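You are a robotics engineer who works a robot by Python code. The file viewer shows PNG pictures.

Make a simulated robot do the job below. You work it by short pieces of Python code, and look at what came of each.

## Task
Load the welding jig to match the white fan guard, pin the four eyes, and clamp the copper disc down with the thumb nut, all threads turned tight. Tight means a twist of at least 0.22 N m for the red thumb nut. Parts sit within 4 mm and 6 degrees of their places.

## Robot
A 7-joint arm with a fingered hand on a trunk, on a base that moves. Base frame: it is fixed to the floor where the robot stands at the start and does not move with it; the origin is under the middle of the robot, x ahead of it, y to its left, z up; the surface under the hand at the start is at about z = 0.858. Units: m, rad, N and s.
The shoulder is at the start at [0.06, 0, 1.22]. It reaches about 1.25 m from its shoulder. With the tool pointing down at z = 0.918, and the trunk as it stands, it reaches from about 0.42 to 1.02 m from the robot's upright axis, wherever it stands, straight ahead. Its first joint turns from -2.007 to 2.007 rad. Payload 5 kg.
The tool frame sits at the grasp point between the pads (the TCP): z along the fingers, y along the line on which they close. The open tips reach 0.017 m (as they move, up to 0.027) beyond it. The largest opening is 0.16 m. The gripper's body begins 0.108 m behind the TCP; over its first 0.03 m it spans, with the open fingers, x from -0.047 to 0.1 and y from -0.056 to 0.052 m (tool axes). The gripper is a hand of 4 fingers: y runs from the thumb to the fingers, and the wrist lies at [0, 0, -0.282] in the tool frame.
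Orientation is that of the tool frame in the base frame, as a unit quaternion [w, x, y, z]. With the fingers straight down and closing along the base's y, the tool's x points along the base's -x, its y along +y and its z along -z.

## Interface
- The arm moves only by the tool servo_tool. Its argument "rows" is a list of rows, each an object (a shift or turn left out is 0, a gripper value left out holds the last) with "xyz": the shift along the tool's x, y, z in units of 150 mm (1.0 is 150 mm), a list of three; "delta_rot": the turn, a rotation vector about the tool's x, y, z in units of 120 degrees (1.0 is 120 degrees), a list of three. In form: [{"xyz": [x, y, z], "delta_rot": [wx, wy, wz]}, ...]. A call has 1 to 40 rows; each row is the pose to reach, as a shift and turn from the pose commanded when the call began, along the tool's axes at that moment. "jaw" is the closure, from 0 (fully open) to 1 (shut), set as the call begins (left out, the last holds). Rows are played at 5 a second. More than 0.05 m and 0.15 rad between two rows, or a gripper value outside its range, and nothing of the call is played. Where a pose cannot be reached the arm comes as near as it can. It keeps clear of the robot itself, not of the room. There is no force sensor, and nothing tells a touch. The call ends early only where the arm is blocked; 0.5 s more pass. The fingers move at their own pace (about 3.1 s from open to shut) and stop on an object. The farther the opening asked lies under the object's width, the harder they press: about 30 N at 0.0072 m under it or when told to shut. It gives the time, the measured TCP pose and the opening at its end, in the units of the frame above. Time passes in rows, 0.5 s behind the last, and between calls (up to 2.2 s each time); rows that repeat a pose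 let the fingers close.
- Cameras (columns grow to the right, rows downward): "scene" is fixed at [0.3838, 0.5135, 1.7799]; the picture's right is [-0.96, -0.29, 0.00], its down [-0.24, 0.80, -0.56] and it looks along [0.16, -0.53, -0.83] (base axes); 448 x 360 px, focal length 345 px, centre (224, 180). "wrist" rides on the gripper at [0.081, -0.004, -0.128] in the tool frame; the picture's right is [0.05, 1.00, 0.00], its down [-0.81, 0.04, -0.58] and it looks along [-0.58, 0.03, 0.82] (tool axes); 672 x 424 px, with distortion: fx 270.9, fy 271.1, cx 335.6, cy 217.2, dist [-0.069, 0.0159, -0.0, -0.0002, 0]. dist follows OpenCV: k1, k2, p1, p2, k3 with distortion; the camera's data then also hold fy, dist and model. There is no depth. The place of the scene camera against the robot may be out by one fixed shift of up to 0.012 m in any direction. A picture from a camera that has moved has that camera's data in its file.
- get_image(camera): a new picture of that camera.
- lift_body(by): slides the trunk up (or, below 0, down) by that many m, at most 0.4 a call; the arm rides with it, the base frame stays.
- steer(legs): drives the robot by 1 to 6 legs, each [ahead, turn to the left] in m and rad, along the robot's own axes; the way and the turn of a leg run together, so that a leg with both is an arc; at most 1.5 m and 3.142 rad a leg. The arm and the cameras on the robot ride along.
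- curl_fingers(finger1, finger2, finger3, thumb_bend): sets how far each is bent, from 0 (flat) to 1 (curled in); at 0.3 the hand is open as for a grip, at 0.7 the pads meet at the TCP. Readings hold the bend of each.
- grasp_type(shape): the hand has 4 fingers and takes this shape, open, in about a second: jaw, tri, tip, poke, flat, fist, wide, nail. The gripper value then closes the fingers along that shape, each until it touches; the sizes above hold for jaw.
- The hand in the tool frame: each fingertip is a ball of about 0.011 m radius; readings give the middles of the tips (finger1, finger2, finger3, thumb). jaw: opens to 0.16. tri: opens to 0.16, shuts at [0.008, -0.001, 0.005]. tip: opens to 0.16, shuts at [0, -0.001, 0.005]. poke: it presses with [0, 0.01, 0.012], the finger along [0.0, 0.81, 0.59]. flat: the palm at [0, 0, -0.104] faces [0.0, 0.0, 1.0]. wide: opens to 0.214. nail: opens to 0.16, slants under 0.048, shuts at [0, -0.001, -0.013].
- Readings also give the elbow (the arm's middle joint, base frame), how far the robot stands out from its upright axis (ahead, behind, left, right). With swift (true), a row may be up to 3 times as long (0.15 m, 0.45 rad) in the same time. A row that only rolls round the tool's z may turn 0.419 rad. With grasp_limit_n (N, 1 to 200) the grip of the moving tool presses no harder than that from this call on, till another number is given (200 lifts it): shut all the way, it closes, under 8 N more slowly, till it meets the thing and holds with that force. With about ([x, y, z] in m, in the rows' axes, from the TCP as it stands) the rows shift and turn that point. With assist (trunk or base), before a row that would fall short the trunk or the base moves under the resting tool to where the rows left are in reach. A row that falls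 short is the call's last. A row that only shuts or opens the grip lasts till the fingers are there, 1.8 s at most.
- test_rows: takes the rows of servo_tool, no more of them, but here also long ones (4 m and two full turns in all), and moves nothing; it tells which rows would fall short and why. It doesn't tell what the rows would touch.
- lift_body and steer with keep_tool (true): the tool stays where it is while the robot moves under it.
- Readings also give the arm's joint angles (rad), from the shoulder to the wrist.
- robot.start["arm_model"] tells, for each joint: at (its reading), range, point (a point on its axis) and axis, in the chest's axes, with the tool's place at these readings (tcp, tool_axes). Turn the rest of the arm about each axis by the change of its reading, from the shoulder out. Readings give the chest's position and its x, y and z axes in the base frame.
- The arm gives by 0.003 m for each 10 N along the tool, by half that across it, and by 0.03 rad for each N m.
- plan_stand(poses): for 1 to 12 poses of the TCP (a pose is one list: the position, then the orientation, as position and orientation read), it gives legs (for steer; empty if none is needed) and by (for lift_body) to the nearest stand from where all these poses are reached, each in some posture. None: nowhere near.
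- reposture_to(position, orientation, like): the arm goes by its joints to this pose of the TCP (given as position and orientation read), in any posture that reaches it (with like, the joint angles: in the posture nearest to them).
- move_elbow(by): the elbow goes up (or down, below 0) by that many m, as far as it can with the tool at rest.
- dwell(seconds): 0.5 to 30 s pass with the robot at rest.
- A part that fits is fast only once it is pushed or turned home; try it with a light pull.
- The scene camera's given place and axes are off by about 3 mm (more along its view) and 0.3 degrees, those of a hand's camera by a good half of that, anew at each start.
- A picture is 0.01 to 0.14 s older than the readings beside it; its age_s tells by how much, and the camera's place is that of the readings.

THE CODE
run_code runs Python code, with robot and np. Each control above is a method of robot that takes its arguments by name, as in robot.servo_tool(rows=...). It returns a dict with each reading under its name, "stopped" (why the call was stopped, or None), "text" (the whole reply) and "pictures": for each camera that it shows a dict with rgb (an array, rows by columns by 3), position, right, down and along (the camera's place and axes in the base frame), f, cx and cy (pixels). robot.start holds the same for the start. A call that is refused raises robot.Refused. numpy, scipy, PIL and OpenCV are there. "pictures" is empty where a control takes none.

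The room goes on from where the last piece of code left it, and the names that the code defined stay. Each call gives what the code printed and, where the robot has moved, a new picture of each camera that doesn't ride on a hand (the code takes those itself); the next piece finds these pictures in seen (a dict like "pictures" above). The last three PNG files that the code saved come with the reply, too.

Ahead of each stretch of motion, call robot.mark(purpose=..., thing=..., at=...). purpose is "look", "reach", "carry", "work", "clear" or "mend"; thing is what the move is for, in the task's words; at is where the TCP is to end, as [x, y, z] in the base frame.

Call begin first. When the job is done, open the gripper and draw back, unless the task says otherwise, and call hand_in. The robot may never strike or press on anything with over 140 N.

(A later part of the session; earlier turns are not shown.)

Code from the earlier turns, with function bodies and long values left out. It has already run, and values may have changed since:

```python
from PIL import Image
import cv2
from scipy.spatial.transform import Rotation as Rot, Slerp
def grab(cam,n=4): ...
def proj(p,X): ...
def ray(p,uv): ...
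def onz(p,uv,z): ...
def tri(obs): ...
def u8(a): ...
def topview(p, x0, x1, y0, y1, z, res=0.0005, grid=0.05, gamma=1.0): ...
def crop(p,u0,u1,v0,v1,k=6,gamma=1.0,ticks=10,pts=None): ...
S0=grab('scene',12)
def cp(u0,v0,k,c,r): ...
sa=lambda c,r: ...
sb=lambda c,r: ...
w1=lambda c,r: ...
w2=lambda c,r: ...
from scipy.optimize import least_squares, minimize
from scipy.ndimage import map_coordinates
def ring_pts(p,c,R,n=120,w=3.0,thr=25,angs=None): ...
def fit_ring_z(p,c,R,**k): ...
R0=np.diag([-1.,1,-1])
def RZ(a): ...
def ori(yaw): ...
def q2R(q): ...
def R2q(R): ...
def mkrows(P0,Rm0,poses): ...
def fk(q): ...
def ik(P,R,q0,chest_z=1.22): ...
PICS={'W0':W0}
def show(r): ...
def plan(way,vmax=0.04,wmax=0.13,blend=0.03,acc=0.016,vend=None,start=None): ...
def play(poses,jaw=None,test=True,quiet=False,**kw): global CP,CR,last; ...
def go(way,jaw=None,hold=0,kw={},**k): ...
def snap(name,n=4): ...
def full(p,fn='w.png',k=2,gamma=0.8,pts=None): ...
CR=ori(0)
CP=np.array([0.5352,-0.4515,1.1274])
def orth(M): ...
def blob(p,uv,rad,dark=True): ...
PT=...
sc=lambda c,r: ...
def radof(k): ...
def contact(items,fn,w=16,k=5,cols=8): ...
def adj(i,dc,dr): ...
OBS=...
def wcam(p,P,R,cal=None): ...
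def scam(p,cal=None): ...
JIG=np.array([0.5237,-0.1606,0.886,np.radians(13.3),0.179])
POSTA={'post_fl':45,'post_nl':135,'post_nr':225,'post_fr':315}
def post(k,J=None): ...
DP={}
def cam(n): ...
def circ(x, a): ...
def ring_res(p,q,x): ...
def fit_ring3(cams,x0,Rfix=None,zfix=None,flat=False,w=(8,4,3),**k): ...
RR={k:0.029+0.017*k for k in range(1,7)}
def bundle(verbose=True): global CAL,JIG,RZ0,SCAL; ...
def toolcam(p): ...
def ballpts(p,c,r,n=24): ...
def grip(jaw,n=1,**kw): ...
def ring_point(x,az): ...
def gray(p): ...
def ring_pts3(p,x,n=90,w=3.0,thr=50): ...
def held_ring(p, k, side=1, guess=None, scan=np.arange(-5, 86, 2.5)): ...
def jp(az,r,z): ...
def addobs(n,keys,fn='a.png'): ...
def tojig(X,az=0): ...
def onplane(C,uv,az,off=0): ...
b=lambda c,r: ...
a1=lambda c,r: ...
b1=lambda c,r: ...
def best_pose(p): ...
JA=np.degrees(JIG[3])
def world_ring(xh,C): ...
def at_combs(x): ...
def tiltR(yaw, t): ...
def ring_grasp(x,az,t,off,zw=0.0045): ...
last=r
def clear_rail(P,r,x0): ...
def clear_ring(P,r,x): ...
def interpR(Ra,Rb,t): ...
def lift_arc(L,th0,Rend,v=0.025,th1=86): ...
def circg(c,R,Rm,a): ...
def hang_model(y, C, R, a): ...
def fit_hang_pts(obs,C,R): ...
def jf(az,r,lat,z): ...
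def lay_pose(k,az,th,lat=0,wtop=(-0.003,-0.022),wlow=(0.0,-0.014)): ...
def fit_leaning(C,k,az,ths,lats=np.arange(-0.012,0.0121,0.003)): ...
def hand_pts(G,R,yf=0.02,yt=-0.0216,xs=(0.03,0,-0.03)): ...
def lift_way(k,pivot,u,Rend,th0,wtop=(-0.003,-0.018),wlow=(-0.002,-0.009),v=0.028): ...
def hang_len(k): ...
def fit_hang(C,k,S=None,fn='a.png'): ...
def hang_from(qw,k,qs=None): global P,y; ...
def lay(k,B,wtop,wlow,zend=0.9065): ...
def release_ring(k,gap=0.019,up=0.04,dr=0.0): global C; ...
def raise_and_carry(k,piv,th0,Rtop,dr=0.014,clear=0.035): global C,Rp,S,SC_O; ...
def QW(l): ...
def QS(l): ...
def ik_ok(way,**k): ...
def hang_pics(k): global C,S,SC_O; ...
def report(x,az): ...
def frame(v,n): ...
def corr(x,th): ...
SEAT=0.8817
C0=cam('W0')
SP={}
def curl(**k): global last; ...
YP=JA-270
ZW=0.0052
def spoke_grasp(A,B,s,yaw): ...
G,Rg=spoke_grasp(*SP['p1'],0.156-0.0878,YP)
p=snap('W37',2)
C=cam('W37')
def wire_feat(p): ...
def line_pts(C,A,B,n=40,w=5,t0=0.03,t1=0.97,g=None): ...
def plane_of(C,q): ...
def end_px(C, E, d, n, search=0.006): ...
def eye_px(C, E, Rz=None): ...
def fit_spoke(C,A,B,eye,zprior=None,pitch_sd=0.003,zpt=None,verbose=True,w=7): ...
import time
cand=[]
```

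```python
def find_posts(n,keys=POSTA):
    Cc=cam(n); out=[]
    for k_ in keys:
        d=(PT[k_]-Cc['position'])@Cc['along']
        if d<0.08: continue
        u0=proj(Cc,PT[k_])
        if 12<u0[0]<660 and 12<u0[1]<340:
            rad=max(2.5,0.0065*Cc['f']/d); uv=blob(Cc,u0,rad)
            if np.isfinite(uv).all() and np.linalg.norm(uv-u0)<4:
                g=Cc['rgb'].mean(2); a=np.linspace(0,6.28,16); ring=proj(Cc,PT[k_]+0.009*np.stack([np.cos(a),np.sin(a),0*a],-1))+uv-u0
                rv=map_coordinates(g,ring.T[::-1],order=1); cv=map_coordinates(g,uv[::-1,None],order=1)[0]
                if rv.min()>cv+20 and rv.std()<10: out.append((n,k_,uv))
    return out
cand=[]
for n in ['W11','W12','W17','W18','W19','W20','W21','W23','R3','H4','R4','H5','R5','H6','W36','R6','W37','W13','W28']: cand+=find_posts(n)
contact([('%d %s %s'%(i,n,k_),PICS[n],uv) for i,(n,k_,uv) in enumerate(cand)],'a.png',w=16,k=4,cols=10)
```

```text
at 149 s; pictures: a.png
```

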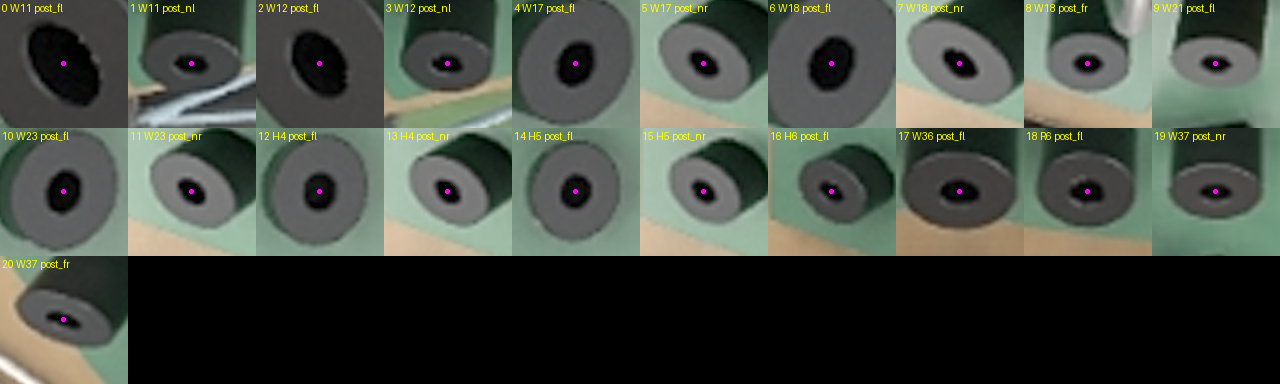

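```python
OBS+=cand[:20]
for k_,a0,a1_ in (('p1a',(239.9,54.1),(353.,31.9)),('p2a',(249.6,84.6),(287.2,28.3)),('p3a',(258.5,112.3),(221.3,25.6)),('p4a',(266.6,137.5),(156.3,24.))):
    PT[k_]=SP[k_[:2]][0].copy(); OBS+=[('W0',k_,np.array(a0)),('W37',k_,np.array(a1_))]
bundle(False); SC0=scam(S0); JA=np.degrees(JIG[3]); TX=RZ(JA)@[1,0,0]; TY=RZ(JA)@[0,1,0]; YP=JA-270
print({n:(d*1e3).round(1).tolist() for n,d in DP.items()})
C=cam('W37'); C0=cam('W0')
for k_ in SP: SP[k_]=fit_spoke(C0,*SP[k_],k_[0]=='e',zprior=(0.876,0.001),w=3)
A,B=fit_spoke(C,*SP['p1'],False,zprior=(0.876,0.002)); print(C['P']-CP, np.degrees(Rot.from_matrix(C['R']@CR.T).as_rotvec()))
```

```text
CAL [-2.24 -0.36  0.23 -0.4   1.69 -0.03] sd [0.27 0.26 1.48 0.87 0.82 0.74]
SCAL [ 5.64  0.41  5.71 -4.5  -0.59  6.87]
JIG [ 0.5279 -0.1588  0.8832  0.2294  0.1799] 13.14 sd [0.16 0.17 1.51 0.83 0.15 1.51] ring z 0.876
[]
{'W0': [0.2, -0.3, -0.2, -0.3, -0.5, -1.5], 'W1': [0.2, 0.3, -0.1, 0.2, -0.5, 1.4], 'W10': [0.2, -0.3, -0.1, -0.2, -0.3, 0.3], 'W2': [-0.1, -0.3, 0.1, -0.8, -0.4, -0.2], 'W3': [-0.0, -0.1, 0.1, 1.0, 0.5, 0.0], 'W5': [-0.1, 0.4, -0.0, 0.1, -0.1, -0.0], 'H4': [0.1, -0.5, 0.1, -1.0, 0.1, -1.1], 'H5': [-0.3, 0.2, -0.2, 0.8, 0.3, -0.2], 'H6': [-0.0, 0.1, 0.1, 0.4, -0.1, 0.2], 'R6': [-0.0, 0.1, 0.1, 0.2, 0.0, -0.0], 'W11': [0.7, 0.1, 0.4, 0.3, -0.2, -0.0], 'W12': [-0.0, 0.2, 0.3, 0.3, -0.0, 0.4], 'W17': [-0.0, -0.0, -0.4, 0.3, -0.2, -0.0], 'W18': [-0.2, -0.1, -0.0, -0.3, 0.3, -0.2], 'W21': [-0.0, 0.1, -0.1, 0.2, 0.0, -0.0], 'W23': [0.4, 0.2, -0.1, 0.7, -0.9, 0.5], 'W36': [-0.3, 0.0, 0.1, 0.1, 0.1, 0.3], 'W37': [-0.6, -0.2, -0.1, -0.2, 0.1, 0.2]}
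spoke [ 0.4859 -0.5712  0.8757] [ 0.4531 -0.431   0.8758] yaw -76.84 pitch -0.01 n 60 res 0.03 ends [239.9  54.1] [355.9  29. ]
spoke [ 0.5209 -0.5631  0.8756] [ 0.4881 -0.4229  0.8757] yaw -76.83 pitch -0.01 n 60 res 0.04 ends [249.7  84.6] [359.7  62.2]
spoke [ 0.5559 -0.5548  0.8758] [ 0.5231 -0.4145  0.8758] yaw -76.83 pitch -0.0 n 60 res 0.05 ends [258.5 112.3] [363.5  92.1]
spoke [ 0.5909 -0.5466  0.8758] [ 0.5581 -0.4064  0.8758] yaw -76.82 pitch -0.01 n 60 res 0.05 ends [266.6 137.5] [366.6 119.3]
spoke [ 0.6347 -0.5499  0.8759] [ 0.5965 -0.3863  0.8759] yaw -76.86 pitch -0.0 n 60 res 0.04 ends [267.2 165.4] [377.3 146.6]
spoke [ 0.6697 -0.5417  0.8758] [ 0.6316 -0.378   0.8758] yaw -76.89 pitch -0.0 n 60 res 0.09 ends [274.3 185.9] [379.4 168.8]
spoke [ 0.7046 -0.5333  0.8761] [ 0.6664 -0.3697  0.8761] yaw -76.86 pitch 0.0 n 60 res 0.1 ends [280.6 204.5] [381.5 188.9]
spoke [ 0.7397 -0.5253  0.876 ] [ 0.7016 -0.3617  0.876 ] yaw -76.88 pitch -0.0 n 60 res 0.1 ends [286.5 221.6] [383.  207.4]
spoke [ 0.4857 -0.5708  0.8754] [ 0.4528 -0.4306  0.8754] yaw -76.79 pitch 0.0 n 60 res 0.05 ends [353.  32.] [338.  236.6]
[-5.91900323e-04 -1.11235240e-04 -1.23948106e-06] [-0.02327789 -0.20850401  0.00398171]
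at 149 s; pictures: none, as the robot has not moved
```

```python
ZW=0.0048
def in_tool(C,X): return (C['R'].T@(X-C['P'])).round(4)
G,Rg=spoke_grasp(*SP['p1'],0.156-0.0878,YP)
go([(G+[0,0,0.02],Rg,0.015),(G,Rg,0.01)],blend=0.01,kw=dict(grasp_limit_n=8))
p=snap('W38',1); C=cam('W38'); A,B=fit_spoke(C,*SP['p1'],False,zprior=(0.876,0.002)); print(in_tool(C,A),in_tool(C,B))
curl(finger2=0.705,thumb_bend=0.705)
p=snap('W39',1); C=cam('W39'); A,B=fit_spoke(C,A,B,False,zprior=(0.876,0.003),pitch_sd=0.02); print(in_tool(C,A),in_tool(C,B)); full(p)
```

```text
t 150.1 pos [0.4705, -0.505, 0.8806] cmd [ 0.4703 -0.5048  0.8805] rot err deg [ 0.02 -0.16 -0.07] gap 0.1238 stopped None
   q [0.133, 1.206, -1.107, 1.836, 1.3, 1.051, 1.107] chest z 1.2208 bend [0.11, 0.66, 0.12, 0.66] tips [[0.0304, 0.1154, -0.0085], [0.0004, 0.0189, 0.0062], [-0.0301, 0.1137, -0.0072], [-0.0001, -0.0202, 0.0037]]
spoke [ 0.4861 -0.5708  0.876 ] [ 0.4532 -0.4305  0.876 ] yaw -76.82 pitch -0.0 n 29 res 0.04 ends [343.1  60.3] None
[ 0.0677 -0.0004  0.0046] [-0.0763  0.      0.0044]
t 151.5 pos [0.4707, -0.5049, 0.8803] cmd [ 0.4703 -0.5048  0.8805] rot err deg [ 0.02 -0.16 -0.07] gap 0.1304 stopped None
   q [0.131, 1.206, -1.107, 1.834, 1.299, 1.051, 1.107] chest z 1.2207 bend [0.01, 0.7, 0.02, 0.69] tips [[0.0302, 0.123, -0.014], [0.0001, 0.0108, 0.0065], [-0.0306, 0.1233, -0.0142], [0.0003, -0.0189, 0.0052]]
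spoke [ 0.4864 -0.5708  0.876 ] [ 0.4537 -0.4306  0.876 ] yaw -76.84 pitch 0.0 n 30 res 0.08 ends [342.6  60. ] None
[ 0.0678 -0.0006  0.0045] [-0.0762 -0.0003  0.0043]
at 151 s; pictures: scene, w.png
```

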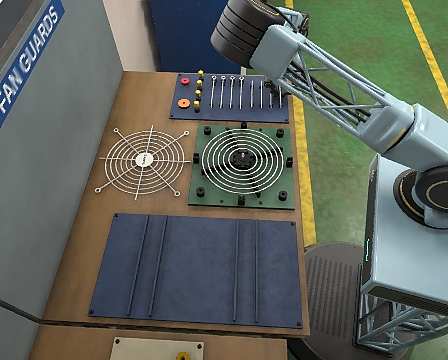

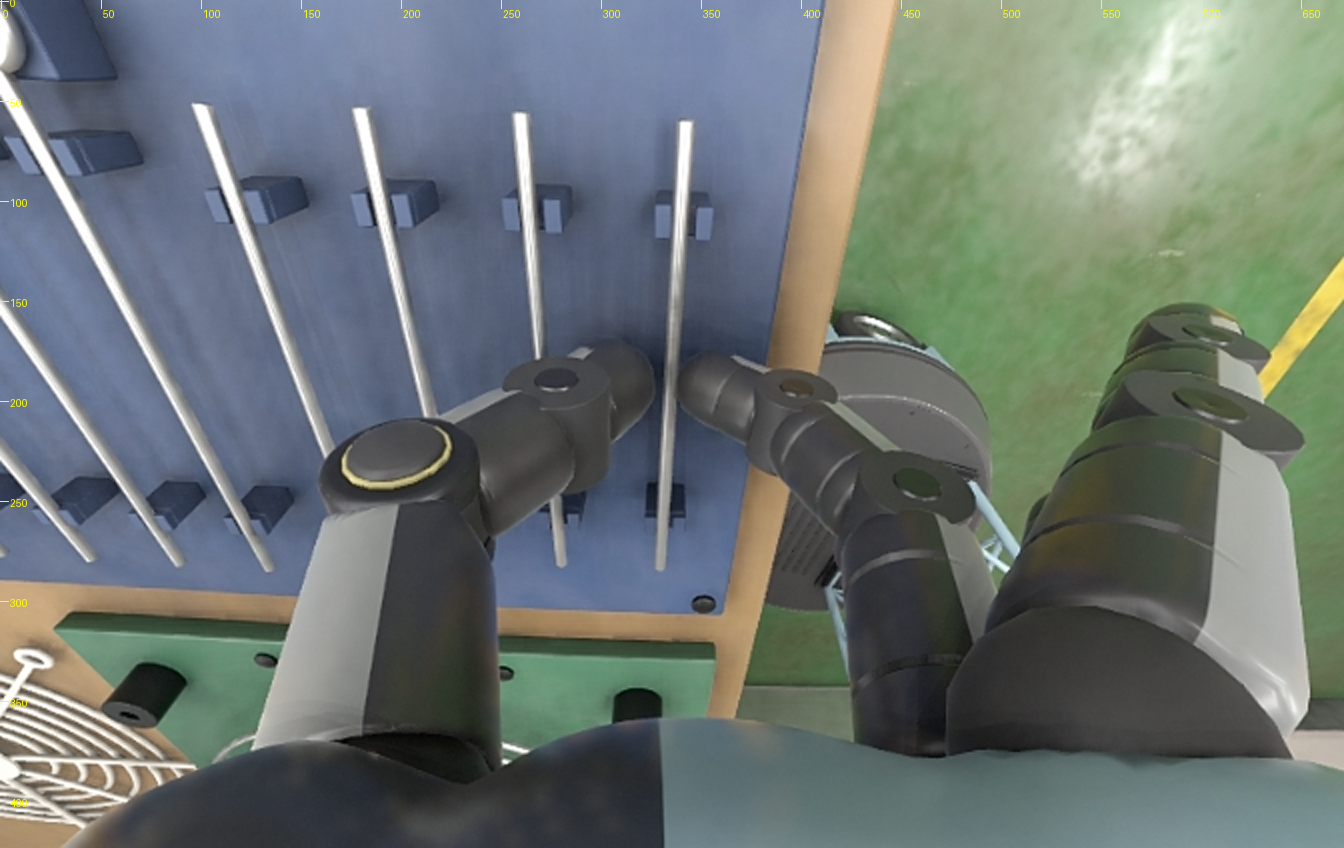

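```python
p2=grab('wrist',1); print('moved px',(np.abs(p2['rgb']-p['rgb']).mean(2)>30).sum())
curl(thumb_bend=0.735)
p=snap('W40',1); C=cam('W40'); A,B=fit_spoke(C,A,B,False,zprior=(0.876,0.003),pitch_sd=0.02); print(in_tool(C,A),in_tool(C,B)); crop(C,250,420,40,300,k=4,gamma=0.6).save('a.png')
```

```text
moved px 0
t 152.8 pos [0.4707, -0.5049, 0.8803] cmd [ 0.4703 -0.5048  0.8805] rot err deg [ 0.02 -0.16 -0.07] gap 0.1118 stopped None
   q [0.131, 1.206, -1.107, 1.836, 1.3, 1.051, 1.107] chest z 1.2207 bend [0.07, 0.69, 0.02, 0.72] tips [[0.0296, 0.1166, -0.0081], [0.0, 0.012, 0.0062], [-0.0304, 0.1232, -0.0139], [-0.0002, -0.0066, 0.001]]
numpy/_core/fromnumeric.py:3860: RuntimeWarning: Mean of empty slice.
  return _methods._mean(a, axis=axis, dtype=dtype,
numpy/_core/_methods.py:144: RuntimeWarning: invalid value encountered in scalar divide
  ret = ret.dtype.type(ret / rcount)
spoke [ 0.4864 -0.5708  0.876 ] [ 0.4537 -0.4306  0.876 ] yaw -76.84 pitch 0.0 n 0 res nan ends None None
[ 0.0678 -0.0006  0.0045] [-0.0762 -0.0003  0.0042]
at 153 s; pictures: scene, a.png
```

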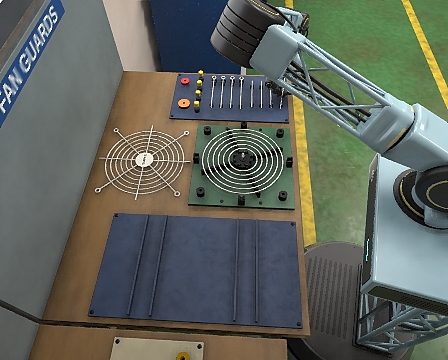

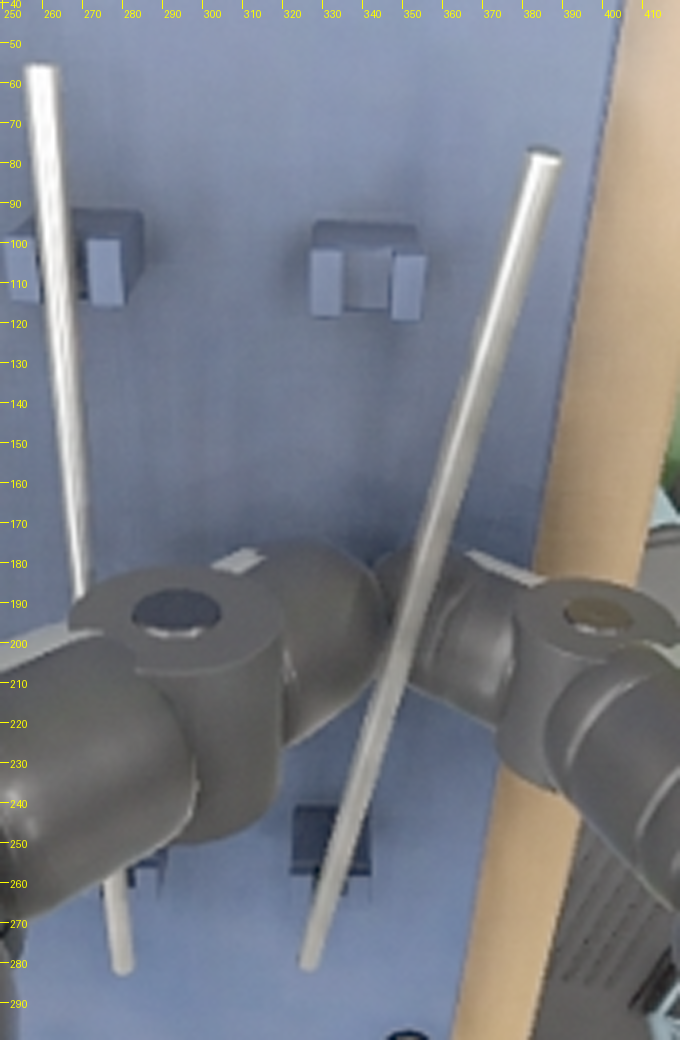

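```python
robot.mark(purpose='mend',thing='first plain spoke',at=CP.tolist())
grip(1-0.014/0.16,n=3)
p=snap('W41',1); C=cam('W41'); A,B=fit_spoke(C,*SP['p1'],False,zprior=(0.876,0.003),pitch_sd=0.02); print(in_tool(C,A),in_tool(C,B)); full(p)
```

```text
t 154.1 pos [0.4708, -0.5049, 0.8803] cmd [ 0.4703 -0.5048  0.8805] rot err deg [ 0.02 -0.16  0.02] gap 0.0426 stopped None
   q [0.131, 1.206, -1.107, 1.834, 1.3, 1.051, 1.107] chest z 1.2207 bend [0.44, 0.66, 0.44, 0.67] tips [[0.0306, 0.0619, 0.006], [-0.0001, 0.0179, 0.0069], [-0.0303, 0.0624, 0.0063], [-0.0007, -0.0204, 0.0036]]
spoke [ 0.4783 -0.5706  0.876 ] [ 0.4543 -0.4286  0.876 ] yaw -80.39 pitch 0.0 n 37 res 0.04 ends [360.3  66.3] None
[0.0658 0.0073 0.0045] [-0.078  -0.0014  0.0043]
at 154 s; pictures: scene, w.png
```

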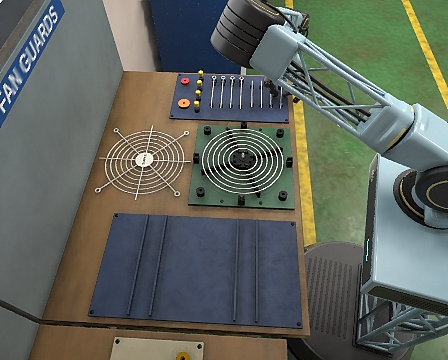

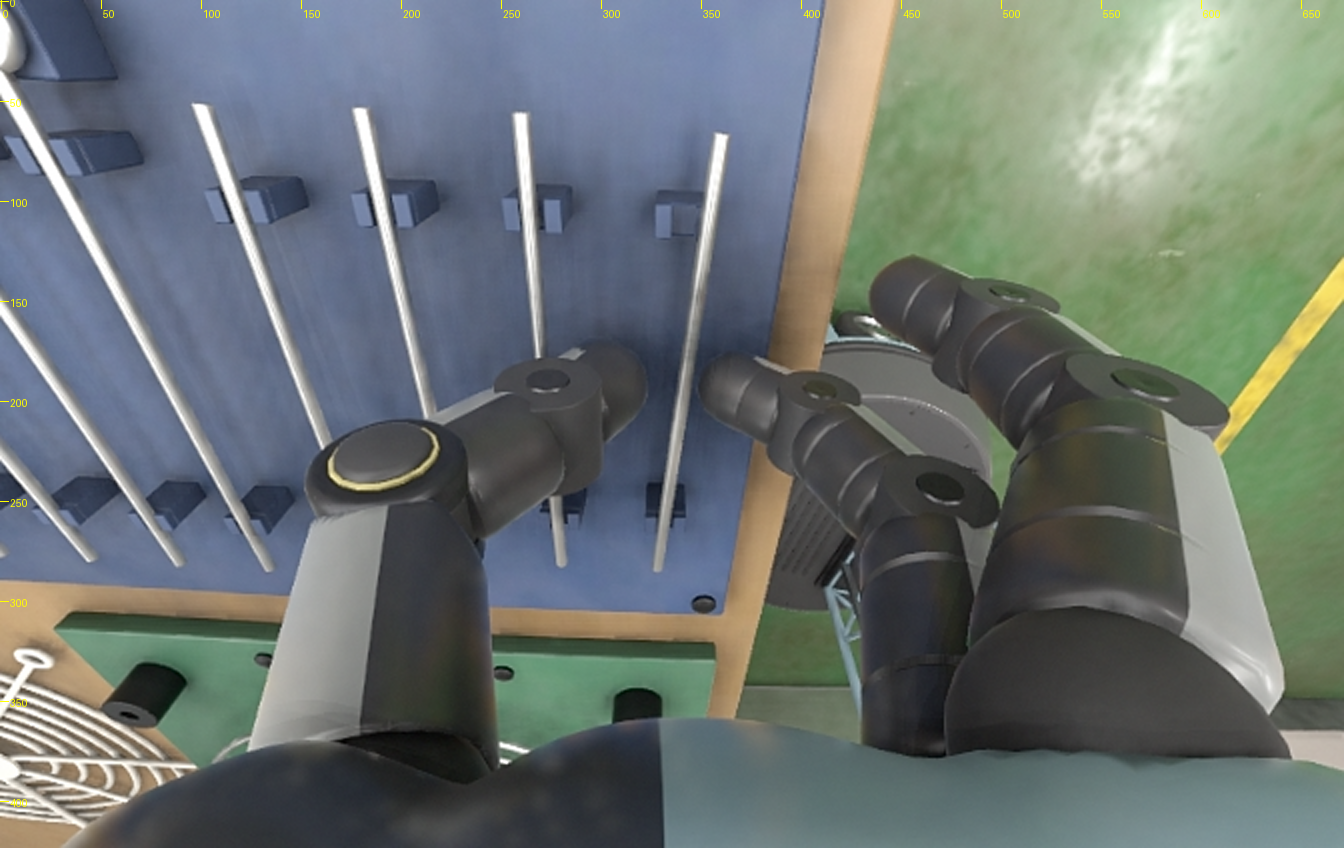

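```python
G=CP+CR@np.array([-0.003,0.001,0.0035])
go([(G,CR,0.004)],acc=0.002,hold=2)
grip(1-0.0005/0.16,n=2,grasp_limit_n=5)
p=snap('W42',1); C=cam('W42'); full(p)
```

```text
t 156.4 pos [0.4689, -0.5024, 0.8775] cmd [ 0.4687 -0.5021  0.877 ] rot err deg [ 0.02 -0.16 -0.07] gap 0.0131 stopped None
   q [0.129, 1.206, -1.101, 1.845, 1.306, 1.044, 1.1] chest z 1.2208 bend [0.66, 0.67, 0.66, 0.67] tips [[0.0295, 0.0182, 0.0059], [-0.0002, 0.0171, 0.0078], [-0.03, 0.0187, 0.0061], [-0.0007, -0.0204, 0.0036]]
t 157.6 pos [0.469, -0.5023, 0.8771] cmd [ 0.4687 -0.5021  0.877 ] rot err deg [ 0.02 -0.16 -0.07] gap 0.0001 stopped None
   q [0.129, 1.206, -1.101, 1.845, 1.306, 1.044, 1.1] chest z 1.2207 bend [0.71, 0.72, 0.71, 0.7] tips [[0.0298, 0.0059, 0.0061], [-0.0004, 0.0052, 0.0065], [-0.0301, 0.006, 0.0064], [0.0008, -0.0069, 0.0026]]
at 158 s; pictures: scene, w.png
```

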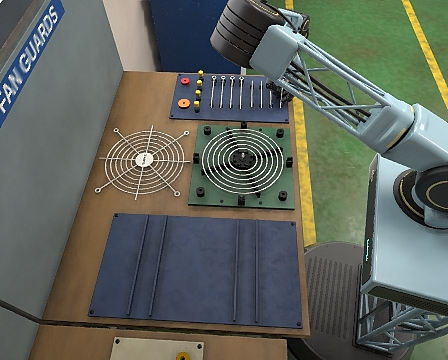

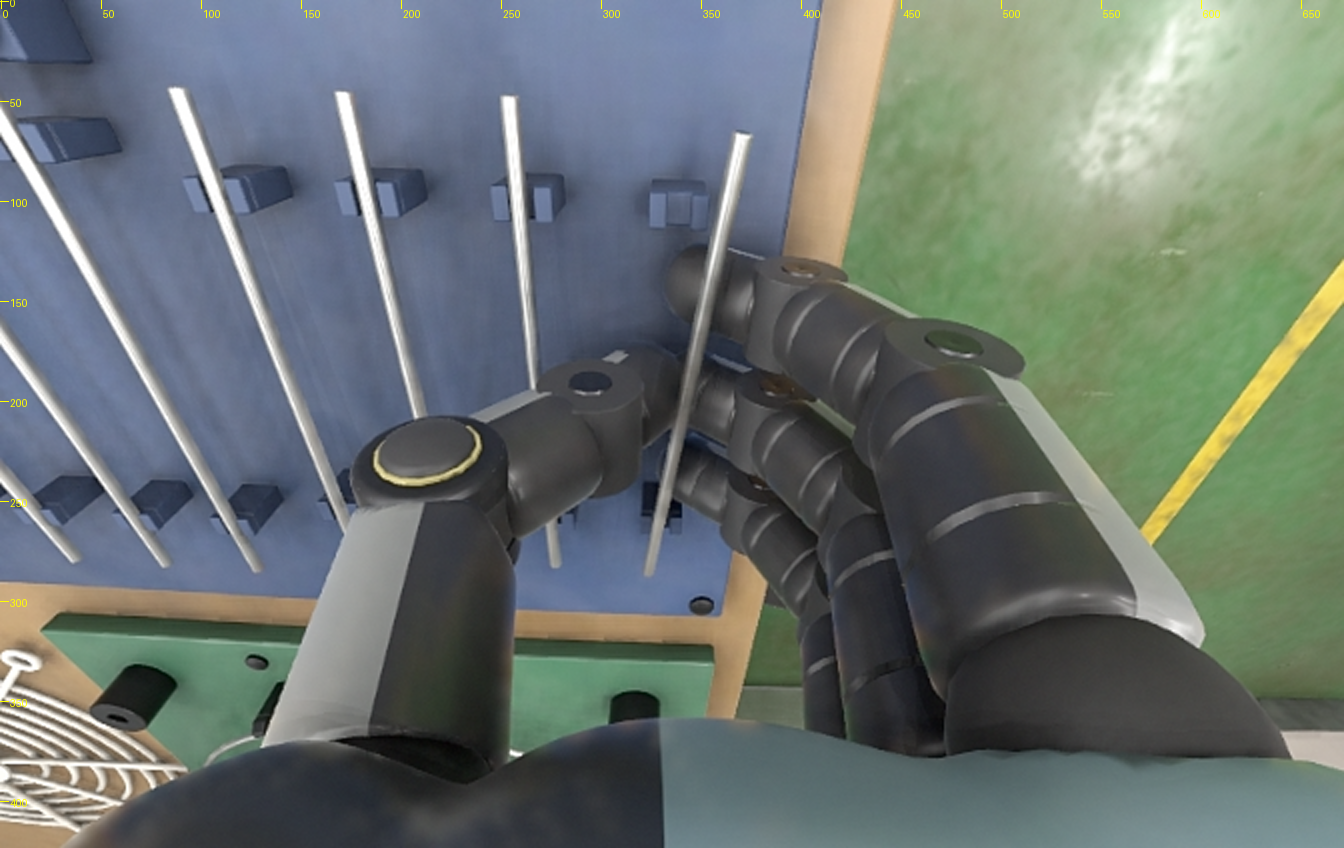

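```python
G=CP+CR@np.array([0,-0.0025,0]); 
play([(G,CR)]*4,jaw=1-0.013/0.16)
p=snap('W43',1); C=cam('W43'); A,B=fit_spoke(C,*SP['p1'],False,zprior=(0.876,0.003),pitch_sd=0.02,w=10); print(in_tool(C,A),in_tool(C,B)); full(p)
```

```text
t 158.7 pos [0.4701, -0.5021, 0.8769] cmd [ 0.4711 -0.5015  0.877 ] rot err deg [ 0.02 -0.16 -0.07] gap 0.0132 stopped None
   q [0.129, 1.206, -1.101, 1.841, 1.304, 1.044, 1.103] chest z 1.2207 bend [0.67, 0.67, 0.67, 0.67] tips [[0.0301, 0.0172, 0.0061], [-0.0006, 0.0172, 0.0058], [-0.0301, 0.017, 0.0059], [-0.0003, -0.0181, 0.0042]]
spoke [ 0.4815 -0.5691  0.8771] [ 0.4576 -0.4271  0.8777] yaw -80.44 pitch -0.25 n 50 res 0.08 ends [355.4  61.3] [324.1 290.5]
[0.068  0.0047 0.0002] [-0.0758 -0.004  -0.0007]
at 159 s; pictures: scene, w.png
```

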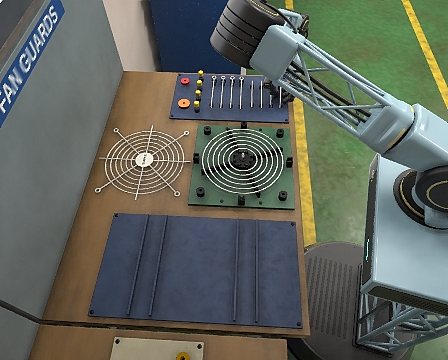

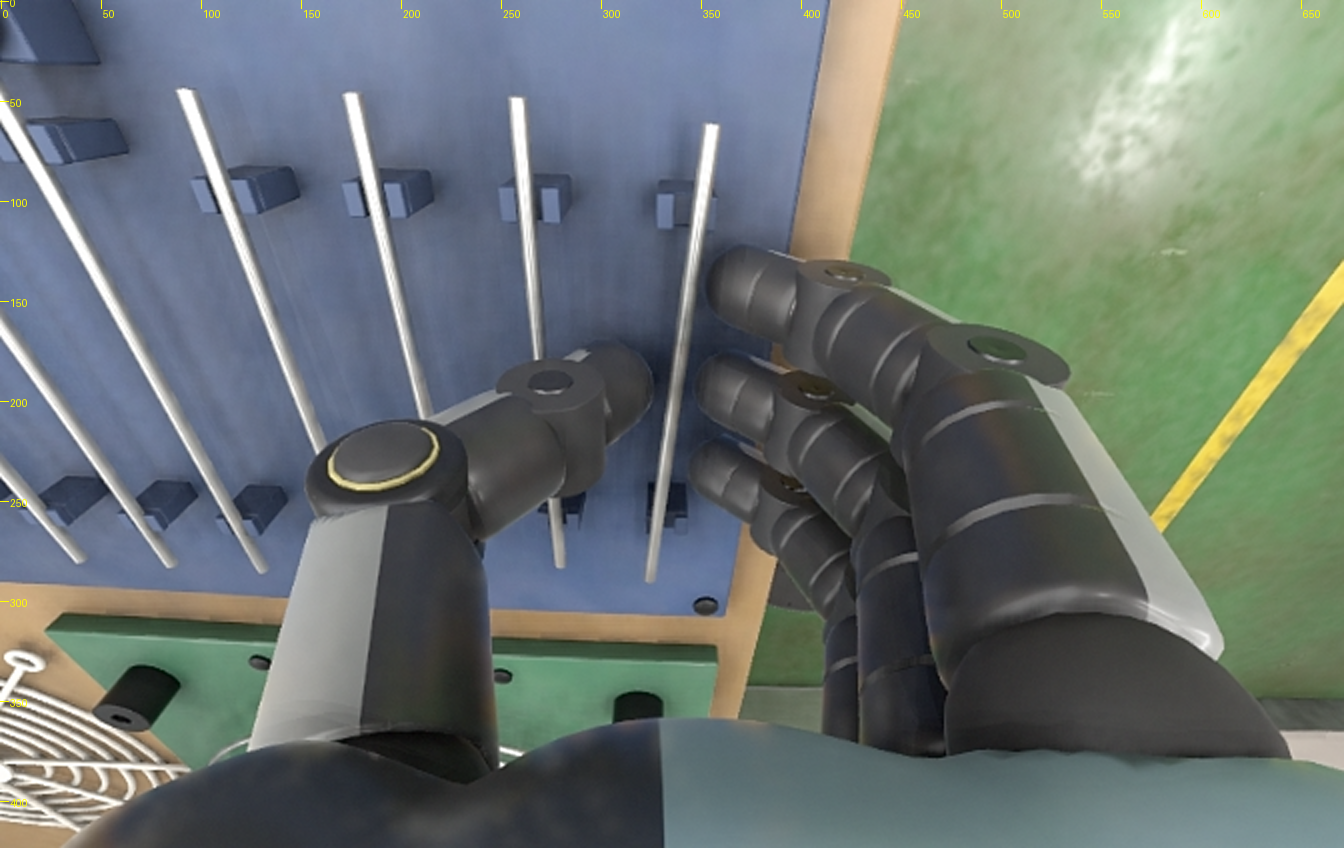

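```python
for k_ in ('p2','p3','p4'):
    fit_spoke(C,*SP[k_],False,zprior=(0.876,0.01),pitch_sd=0.003)
fit_spoke(C,A,B,False,zprior=(0.876,0.01),pitch_sd=0.001); fit_spoke(C,A,B,False,zprior=(0.876,0.01),pitch_sd=0.03)
I=crop(C,235,385,70,130,k=8,gamma=0.7); J=crop(C,235,385,225,300,k=8,gamma=0.7); K=Image.new('RGB',(I.width,I.height+J.height)); K.paste(I,(0,0)); K.paste(J,(0,I.height)); K.save('a.png')
crop(C,0,230,40,130,k=6,gamma=0.7).save('b.png')
```

```text
spoke [ 0.5225 -0.5626  0.8754] [ 0.4896 -0.4224  0.8754] yaw -76.8 pitch 0.0 n 19 res 0.07 ends [257.7  48.1] [280.  283.7]
spoke [ 0.5567 -0.5547  0.876 ] [ 0.5245 -0.4144  0.876 ] yaw -77.09 pitch 0.0 n 22 res 0.05 ends [174.5  45.5] None
spoke [ 0.592  -0.5466  0.876 ] [ 0.5594 -0.4063  0.876 ] yaw -76.93 pitch -0.0 n 31 res 0.05 ends [91.  43.4] None
spoke [ 0.4816 -0.5691  0.8778] [ 0.4576 -0.4272  0.8778] yaw -80.42 pitch -0.0 n 50 res 0.07 ends [355.4  61.3] [324.1 290.6]
spoke [ 0.4816 -0.5691  0.8776] [ 0.4576 -0.4271  0.8778] yaw -80.42 pitch -0.07 n 50 res 0.07 ends [355.4  61.3] [324.1 290.6]
at 159 s; pictures: a.png, b.png
```

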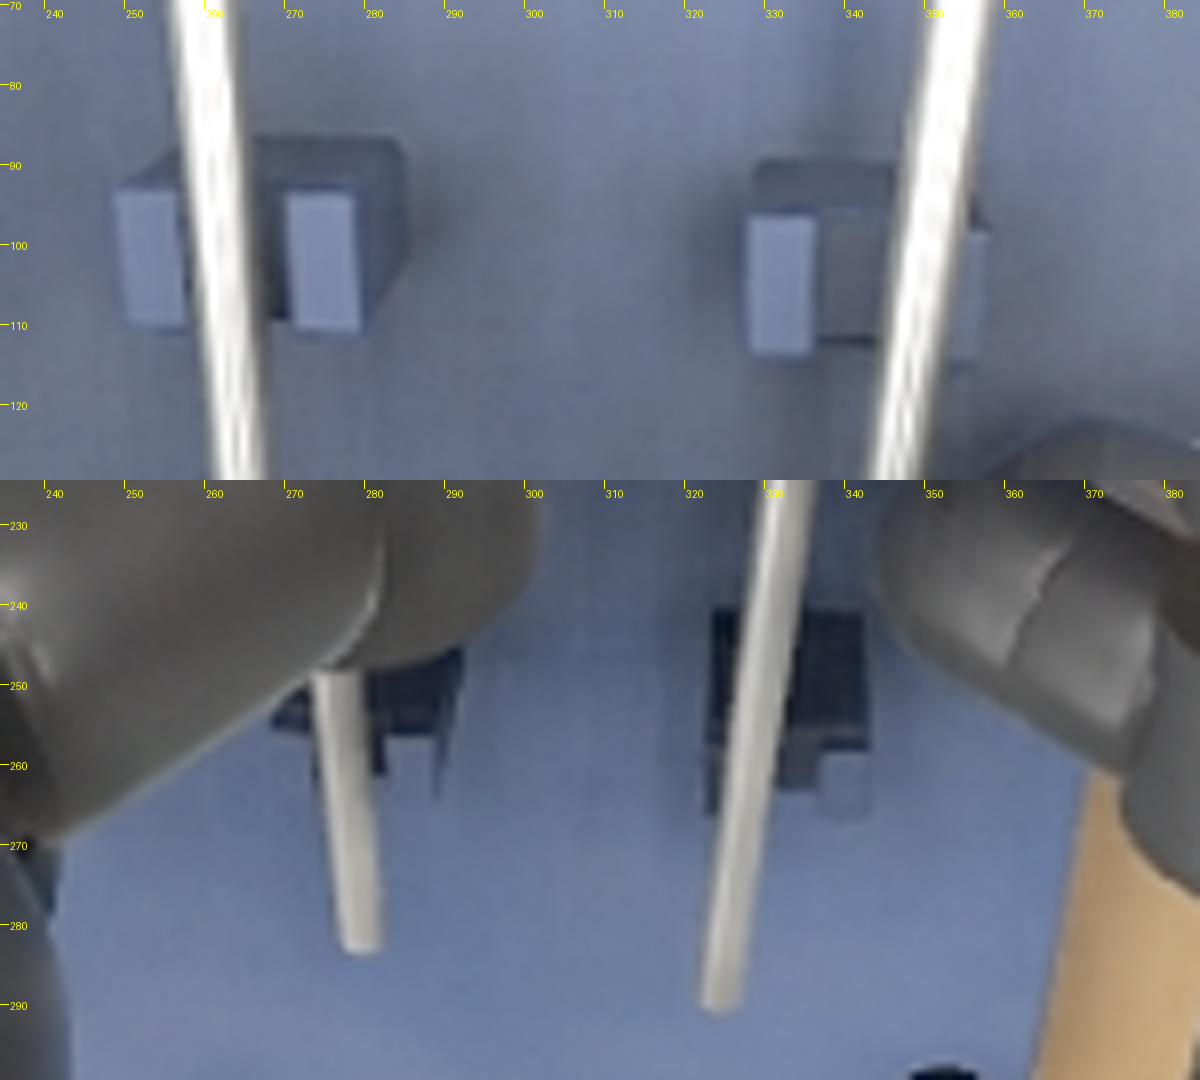

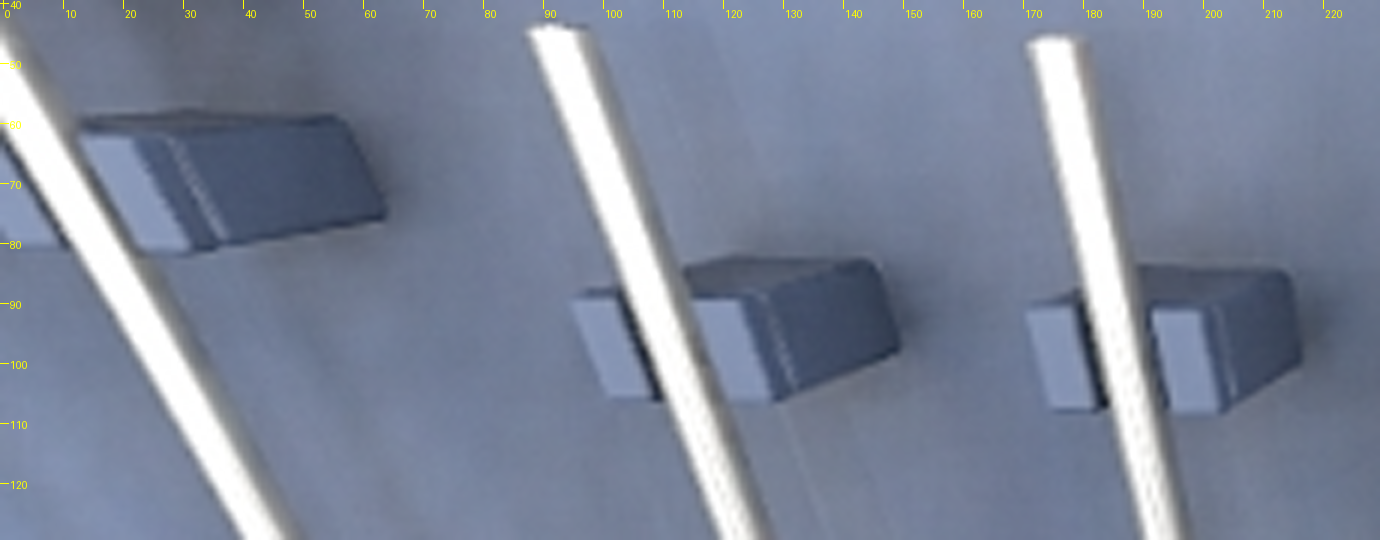

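```python
A=np.array([0.4816,-0.5691,0.878]); B=np.array([0.4576,-0.4272,0.878]); ZW=0.0053
G,Rg=spoke_grasp(A,B,0.0705,-80.42-180); G=G-(C['P']-CP); print(C['P']-CP,G)
go([(G,Rg,0.004)],acc=0.003)
grip(1-0.0015/0.16,n=2,grasp_limit_n=8)
p=snap('W44',1); C=cam('W44'); full(p)
A,B=fit_spoke(C,A,B,False,zprior=(0.878,0.01),pitch_sd=0.01,w=10); print(in_tool(C,A),in_tool(C,B))
```

```text
[-0.00029832 -0.00028847  0.00010172] [ 0.4701414  -0.49929877  0.88319828]
t 160.4 pos [0.4703, -0.5, 0.8823] cmd [ 0.4701 -0.4993  0.8832] rot err deg [ 0.01 -0.16 -0.17] gap 0.0134 stopped None
   q [0.122, 1.199, -1.11, 1.848, 1.3, 1.051, 1.166] chest z 1.2207 bend [0.67, 0.67, 0.67, 0.66] tips [[0.0301, 0.0172, 0.0061], [-0.0006, 0.0172, 0.0058], [-0.0301, 0.017, 0.0059], [-0.0005, -0.0206, 0.0049]]
t 161.8 pos [0.4704, -0.5001, 0.8821] cmd [ 0.4701 -0.4993  0.8832] rot err deg [ 0.01 -0.16 -0.17] gap 0.0009 stopped None
   q [0.122, 1.201, -1.11, 1.848, 1.3, 1.051, 1.166] chest z 1.2207 bend [0.7, 0.7, 0.7, 0.69] tips [[0.0303, 0.0089, 0.0056], [-0.0004, 0.0101, 0.006], [-0.0296, 0.0097, 0.0064], [0.0003, -0.0141, 0.0041]]
spoke [ 0.4843 -0.5687  0.878 ] [ 0.4577 -0.4272  0.878 ] yaw -79.34 pitch 0.0 n 27 res 0.22 ends [338.4  53.2] None
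[ 0.0704 -0.0026  0.0044] [-0.0736  0.0006  0.0042]
at 162 s; pictures: scene, w.png
```

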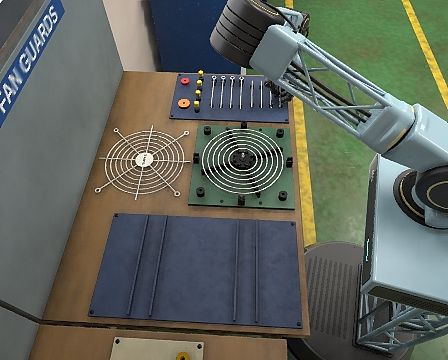

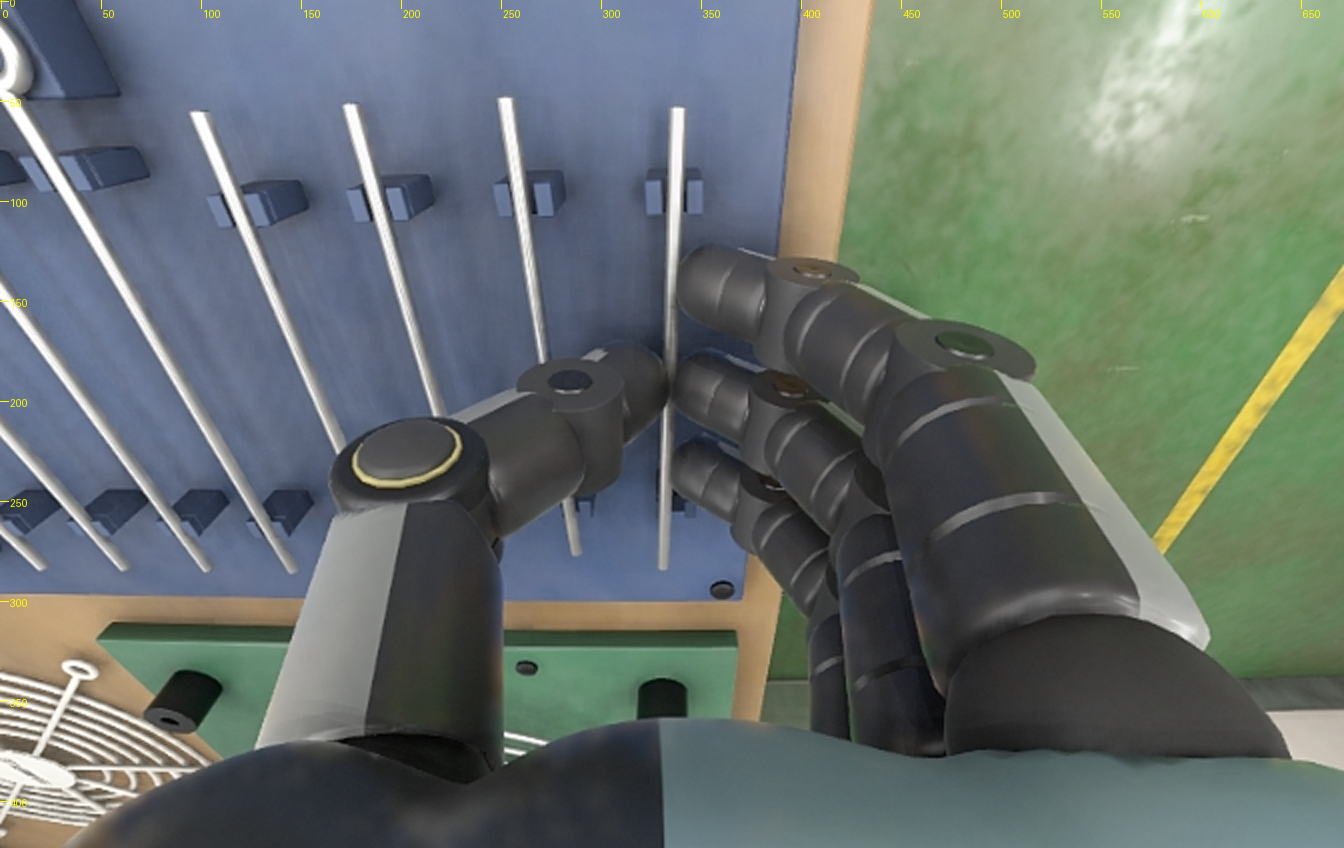

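```python
import inspect
def line_pts(C,A,B,n=40,w=5,t0=0.03,t1=0.97,g=None):
    g=C['rgb'][...,0].astype(np.float32) if g is None else g; out=[]
    for t in np.linspace(t0,t1,n):
        X=A+(B-A)*t; dd=(X-C['position'])@C['along']
        if dd<0.03: continue
        uv=proj(C,X); d=proj(C,X+(B-A)*0.01)-uv; d/=np.linalg.norm(d); nn=np.array([-d[1],d[0]])
        wp=0.004*C['f']/dd; W=w+wp/2; s=np.arange(-W,W+.01,.25); q=uv+s[:,None]*nn
        if q[:,0].min()<1 or q[:,1].min()<1 or q[:,0].max()>670 or q[:,1].max()>422: continue
        v=map_coordinates(g,[q[:,1],q[:,0]],order=1); bl,br=v[:3].mean(),v[-3:].mean()
        if v.max()<120 or v.max()-max(bl,br)<35 or abs(bl-br)>25: continue
        i=v.argmax(); tl,tr=bl+0.3*(v[i]-bl),br+0.3*(v[i]-br)
        l=i
        while l>0 and v[l]>tl: l-=1
        r=i
        while r<len(v)-1 and v[r]>tr: r+=1
        if l==0 or r==len(v)-1: continue
        sl=s[l]+.25*(tl-v[l])/(v[l+1]-v[l]+1e-9); sr=s[r]-.25*(tr-v[r])/(v[r-1]-v[r]+1e-9)
        if not 0.8*wp<sr-sl<1.2*wp+1.4: continue
        out.append(uv+nn*(sl+sr)/2)
    return np.array(out).reshape(-1,2)
def end_px(C,E,d,n,search=0.006):
    s=np.arange(-search-0.003,search,0.0001); X=E+s[:,None]*d; X=X-np.outer((X-C['position'])@n,n); uv=proj(C,X)
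    m=(uv[:,1]>0.5)&(uv[:,0]>0.5)&(uv[:,0]<670); uv=uv[m]
    if len(uv)<50: return None
    v=map_coordinates(C['rgb'][...,0].astype(np.float32),[uv[:,1],uv[:,0]],order=1); hi=np.median(v[:25]); lo=v[25:].min()
    if hi<115 or hi-lo<30: return None
    i=25+np.argmax(v[25:]<hi-0.5*(hi-lo)); return uv[i]
A,B=fit_spoke(C,A,B,False,zprior=(0.878,0.01),pitch_sd=0.01,w=5); TA,TB=in_tool(C,A),in_tool(C,B); print(TA,TB)
ZSP=0.8857
def place_pose(az,TA,TB,rA,rB,z,tilt=0,yaw0=None):
    # hand pose that puts tool points TA,TB over jig radii rA,rB on azimuth az
    want=np.degrees(np.arctan2(*(jf(az,rA,0,0)-jf(az,rB,0,0))[1::-1])); yaw=want-180
    yaw0=YP if yaw0 is None else yaw0; yaw=yaw0+(yaw-yaw0+180)%360-180
    for i in range(2):
        R=tiltR(yaw,tilt); d=R@(TA-TB); yaw+=(want-np.degrees(np.arctan2(d[1],d[0]))+180)%360-180
    R=tiltR(yaw,tilt); P=jf(az,(rA+rB)/2,0,0)-R@(TA+TB)/2; P[2]=z; return P,R
G,Rp=place_pose(-90,TA,TB,0.156,0.012,0.901)
robot.mark(purpose='carry',thing='first plain spoke',at=G.tolist())
go([(CP+[0,0,0.02],CR,0.012),(np.r_[CP[:2]*0.85+G[:2]*0.15,0.928],CR,0.03),(np.r_[CP[:2]*0.12+G[:2]*0.88,0.928],Rp,0.03),(G+[0,0,0.012],Rp,0.015)],acc=0.01,blend=0.03)
def held(C,TA,TB,eye,**k):
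    T=toolcam(C); T=wcam(C,np.zeros(3),R0); a,b=fit_spoke(T,R0@TA,R0@TB,eye,zprior=(-(TA[2]+TB[2])/2,0.002),pitch_sd=0.01,w=4,**k); return R0@a,R0@b
p=snap('W45',2); C=cam('W45'); TA,TB=held(C,TA,TB,False); print(tojig(C['P']+C['R']@TA,-90),tojig(C['P']+C['R']@TB,-90))
full(C,gamma=0.6,pts=proj(C,np.array([C['P']+C['R']@TA,C['P']+C['R']@TB,jf(-90,0.156,0,ZSP),jf(-90,0.012,0,ZSP)])))
```

```text
spoke [ 0.4843 -0.5689  0.8791] [ 0.4576 -0.4274  0.8791] yaw -79.29 pitch -0.0 n 16 res 0.07 ends [338.5  53. ] [331.1 284.6]
[ 0.0705 -0.0026  0.0033] [-0.0734  0.0008  0.003 ]
t 165.1 pos [0.5462, -0.2421, 0.9141] cmd [ 0.5464 -0.2422  0.913 ] rot err deg [-0.02  0.16 -0.34] gap 0.0 stopped None
   q [-0.417, 1.077, -1.152, 2.126, 1.309, 0.983, 1.419] chest z 1.2203 bend [0.71, 0.7, 0.7, 0.7] tips [[0.0303, 0.0089, 0.0056], [-0.0004, 0.0101, 0.006], [-0.0296, 0.0097, 0.0064], [0.0003, -0.0141, 0.0041]]
spoke [-0.0707 -0.0026 -0.0032] [ 0.0733  0.0007 -0.0031] yaw -178.69 pitch -0.0 n 18 res 0.04 ends [338.4  52.5] None
[ 1.558e-01 -9.000e-04  9.107e-01] [0.0118 0.     0.9107]
at 165 s; pictures: scene, w.png
```

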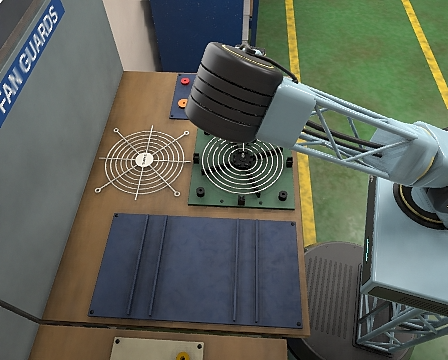

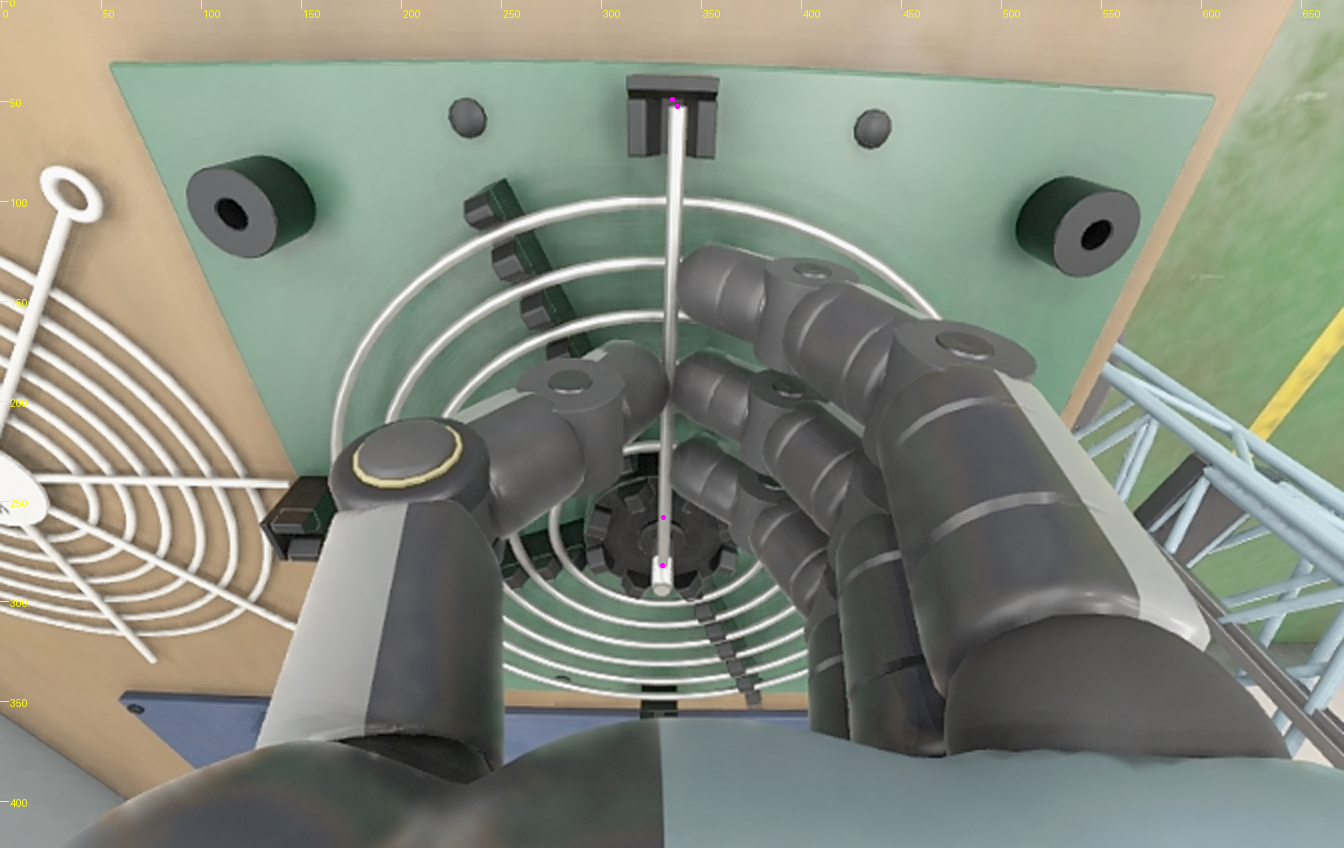

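```python
RC={1:(0,0),2:(0.0007,0.0),3:(0.0007,0.0),4:(0.0006,-0.0001),5:(0.0006,-0.0001),6:(0.001,-0.0001)}
def localize(n,posts=POSTA,extra=(),verbose=True,rings=True):
    DP.pop(n,None); ob=[(PT[k_],uv) for _,k_,uv in find_posts(n,posts)]+list(extra); P0,Rb,_=best_pose(PICS[n]); C=cam(n)
    RG={j:np.r_[JIG[:2]+RC[j],SEAT,RR[j],0,0] for j in RC}; Q={j:ring_pts3(C,RG[j],n=40,w=3) for j in RC} if rings else {}
    def f(d):
        c=wcam(PICS[n],P0+d[:3],Rot.from_rotvec(d[3:]).as_matrix()@Rb); r=[d[:3]/0.0006,d[3:]/0.0015]
        r+=[(proj(c,X)-uv)/0.25 for X,uv in ob]; r+=[ring_res(c,q,RG[j])/1.5 for j,q in Q.items() if len(q)]
        return np.concatenate(r)
    r=least_squares(f,np.zeros(6),x_scale=1e-3,loss='soft_l1'); DP[n]=r.x; C=cam(n)
    if verbose: print('loc',n,'posts',len(ob),'ring pts',sum(len(q) for q in Q.values()),'d',(r.x*1e3).round(1),'res',[(proj(C,X)-uv).round(1).tolist() for X,uv in ob],'true-cmd',((C['P']-CP)*1e3).round(1))
    return C
def to_cmd(C,P,R):
    # commanded pose that brings the true pose to (P,R)
    return CP+(P-C['P']), R@C['R'].T@CR
C=localize('W45'); print(tojig(C['P']+C['R']@TA,-90),tojig(C['P']+C['R']@TB,-90))
G,Rp=place_pose(-90,TA,TB,0.156,0.012,0.9005); G,Rp=to_cmd(C,G,Rp)
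go([(G,Rp,0.006)],acc=0.004)
p=snap('W46',2); C=localize('W46'); TA,TB=held(C,TA,TB,False); print(tojig(C['P']+C['R']@TA,-90),tojig(C['P']+C['R']@TB,-90))
I=crop(C,290,390,30,100,k=8,gamma=0.5); J=crop(C,290,390,240,320,k=8,gamma=0.5); K=Image.new('RGB',(I.width,I.height+J.height)); K.paste(I,(0,0)); K.paste(J,(0,I.height)); K.save('a.png')
```

```text
loc W45 posts 2 ring pts 77 d [ 0.2 -0.6 -0.4 -2.4  0.3 -0.4] res [[0.1, 0.1], [0.0, 0.2]] true-cmd [-0.3 -0.4  0.5]
[ 1.565e-01 -8.000e-04  9.105e-01] [1.250e-02 1.000e-04 9.101e-01]
t 166.2 pos [0.5467, -0.2422, 0.9025] cmd [ 0.5466 -0.2417  0.9   ] rot err deg [-0.16  0.05 -0.16] gap 0.0 stopped None
   q [-0.405, 1.087, -1.129, 2.124, 1.33, 0.969, 1.4] chest z 1.2205 bend [0.7, 0.7, 0.7, 0.7] tips [[0.0303, 0.0089, 0.0056], [-0.0004, 0.0101, 0.006], [-0.0296, 0.0097, 0.0064], [0.0003, -0.0141, 0.0041]]
loc W46 posts 2 ring pts 68 d [-0.1  0.5  0.  -2.   0.3  0.1] res [[0.1, 0.1], [0.0, 0.2]] true-cmd [-0.2  0.2  2. ]
spoke [-0.0707 -0.0017 -0.0029] [ 0.0733 -0.0002 -0.0028] yaw -179.4 pitch -0.03 n 23 res 0.07 ends [340.6  52.6] [329.8 284.6]
[ 1.555e-01 -5.000e-04  8.994e-01] [0.0115 0.001  0.8991]
at 166 s; pictures: scene, a.png
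```

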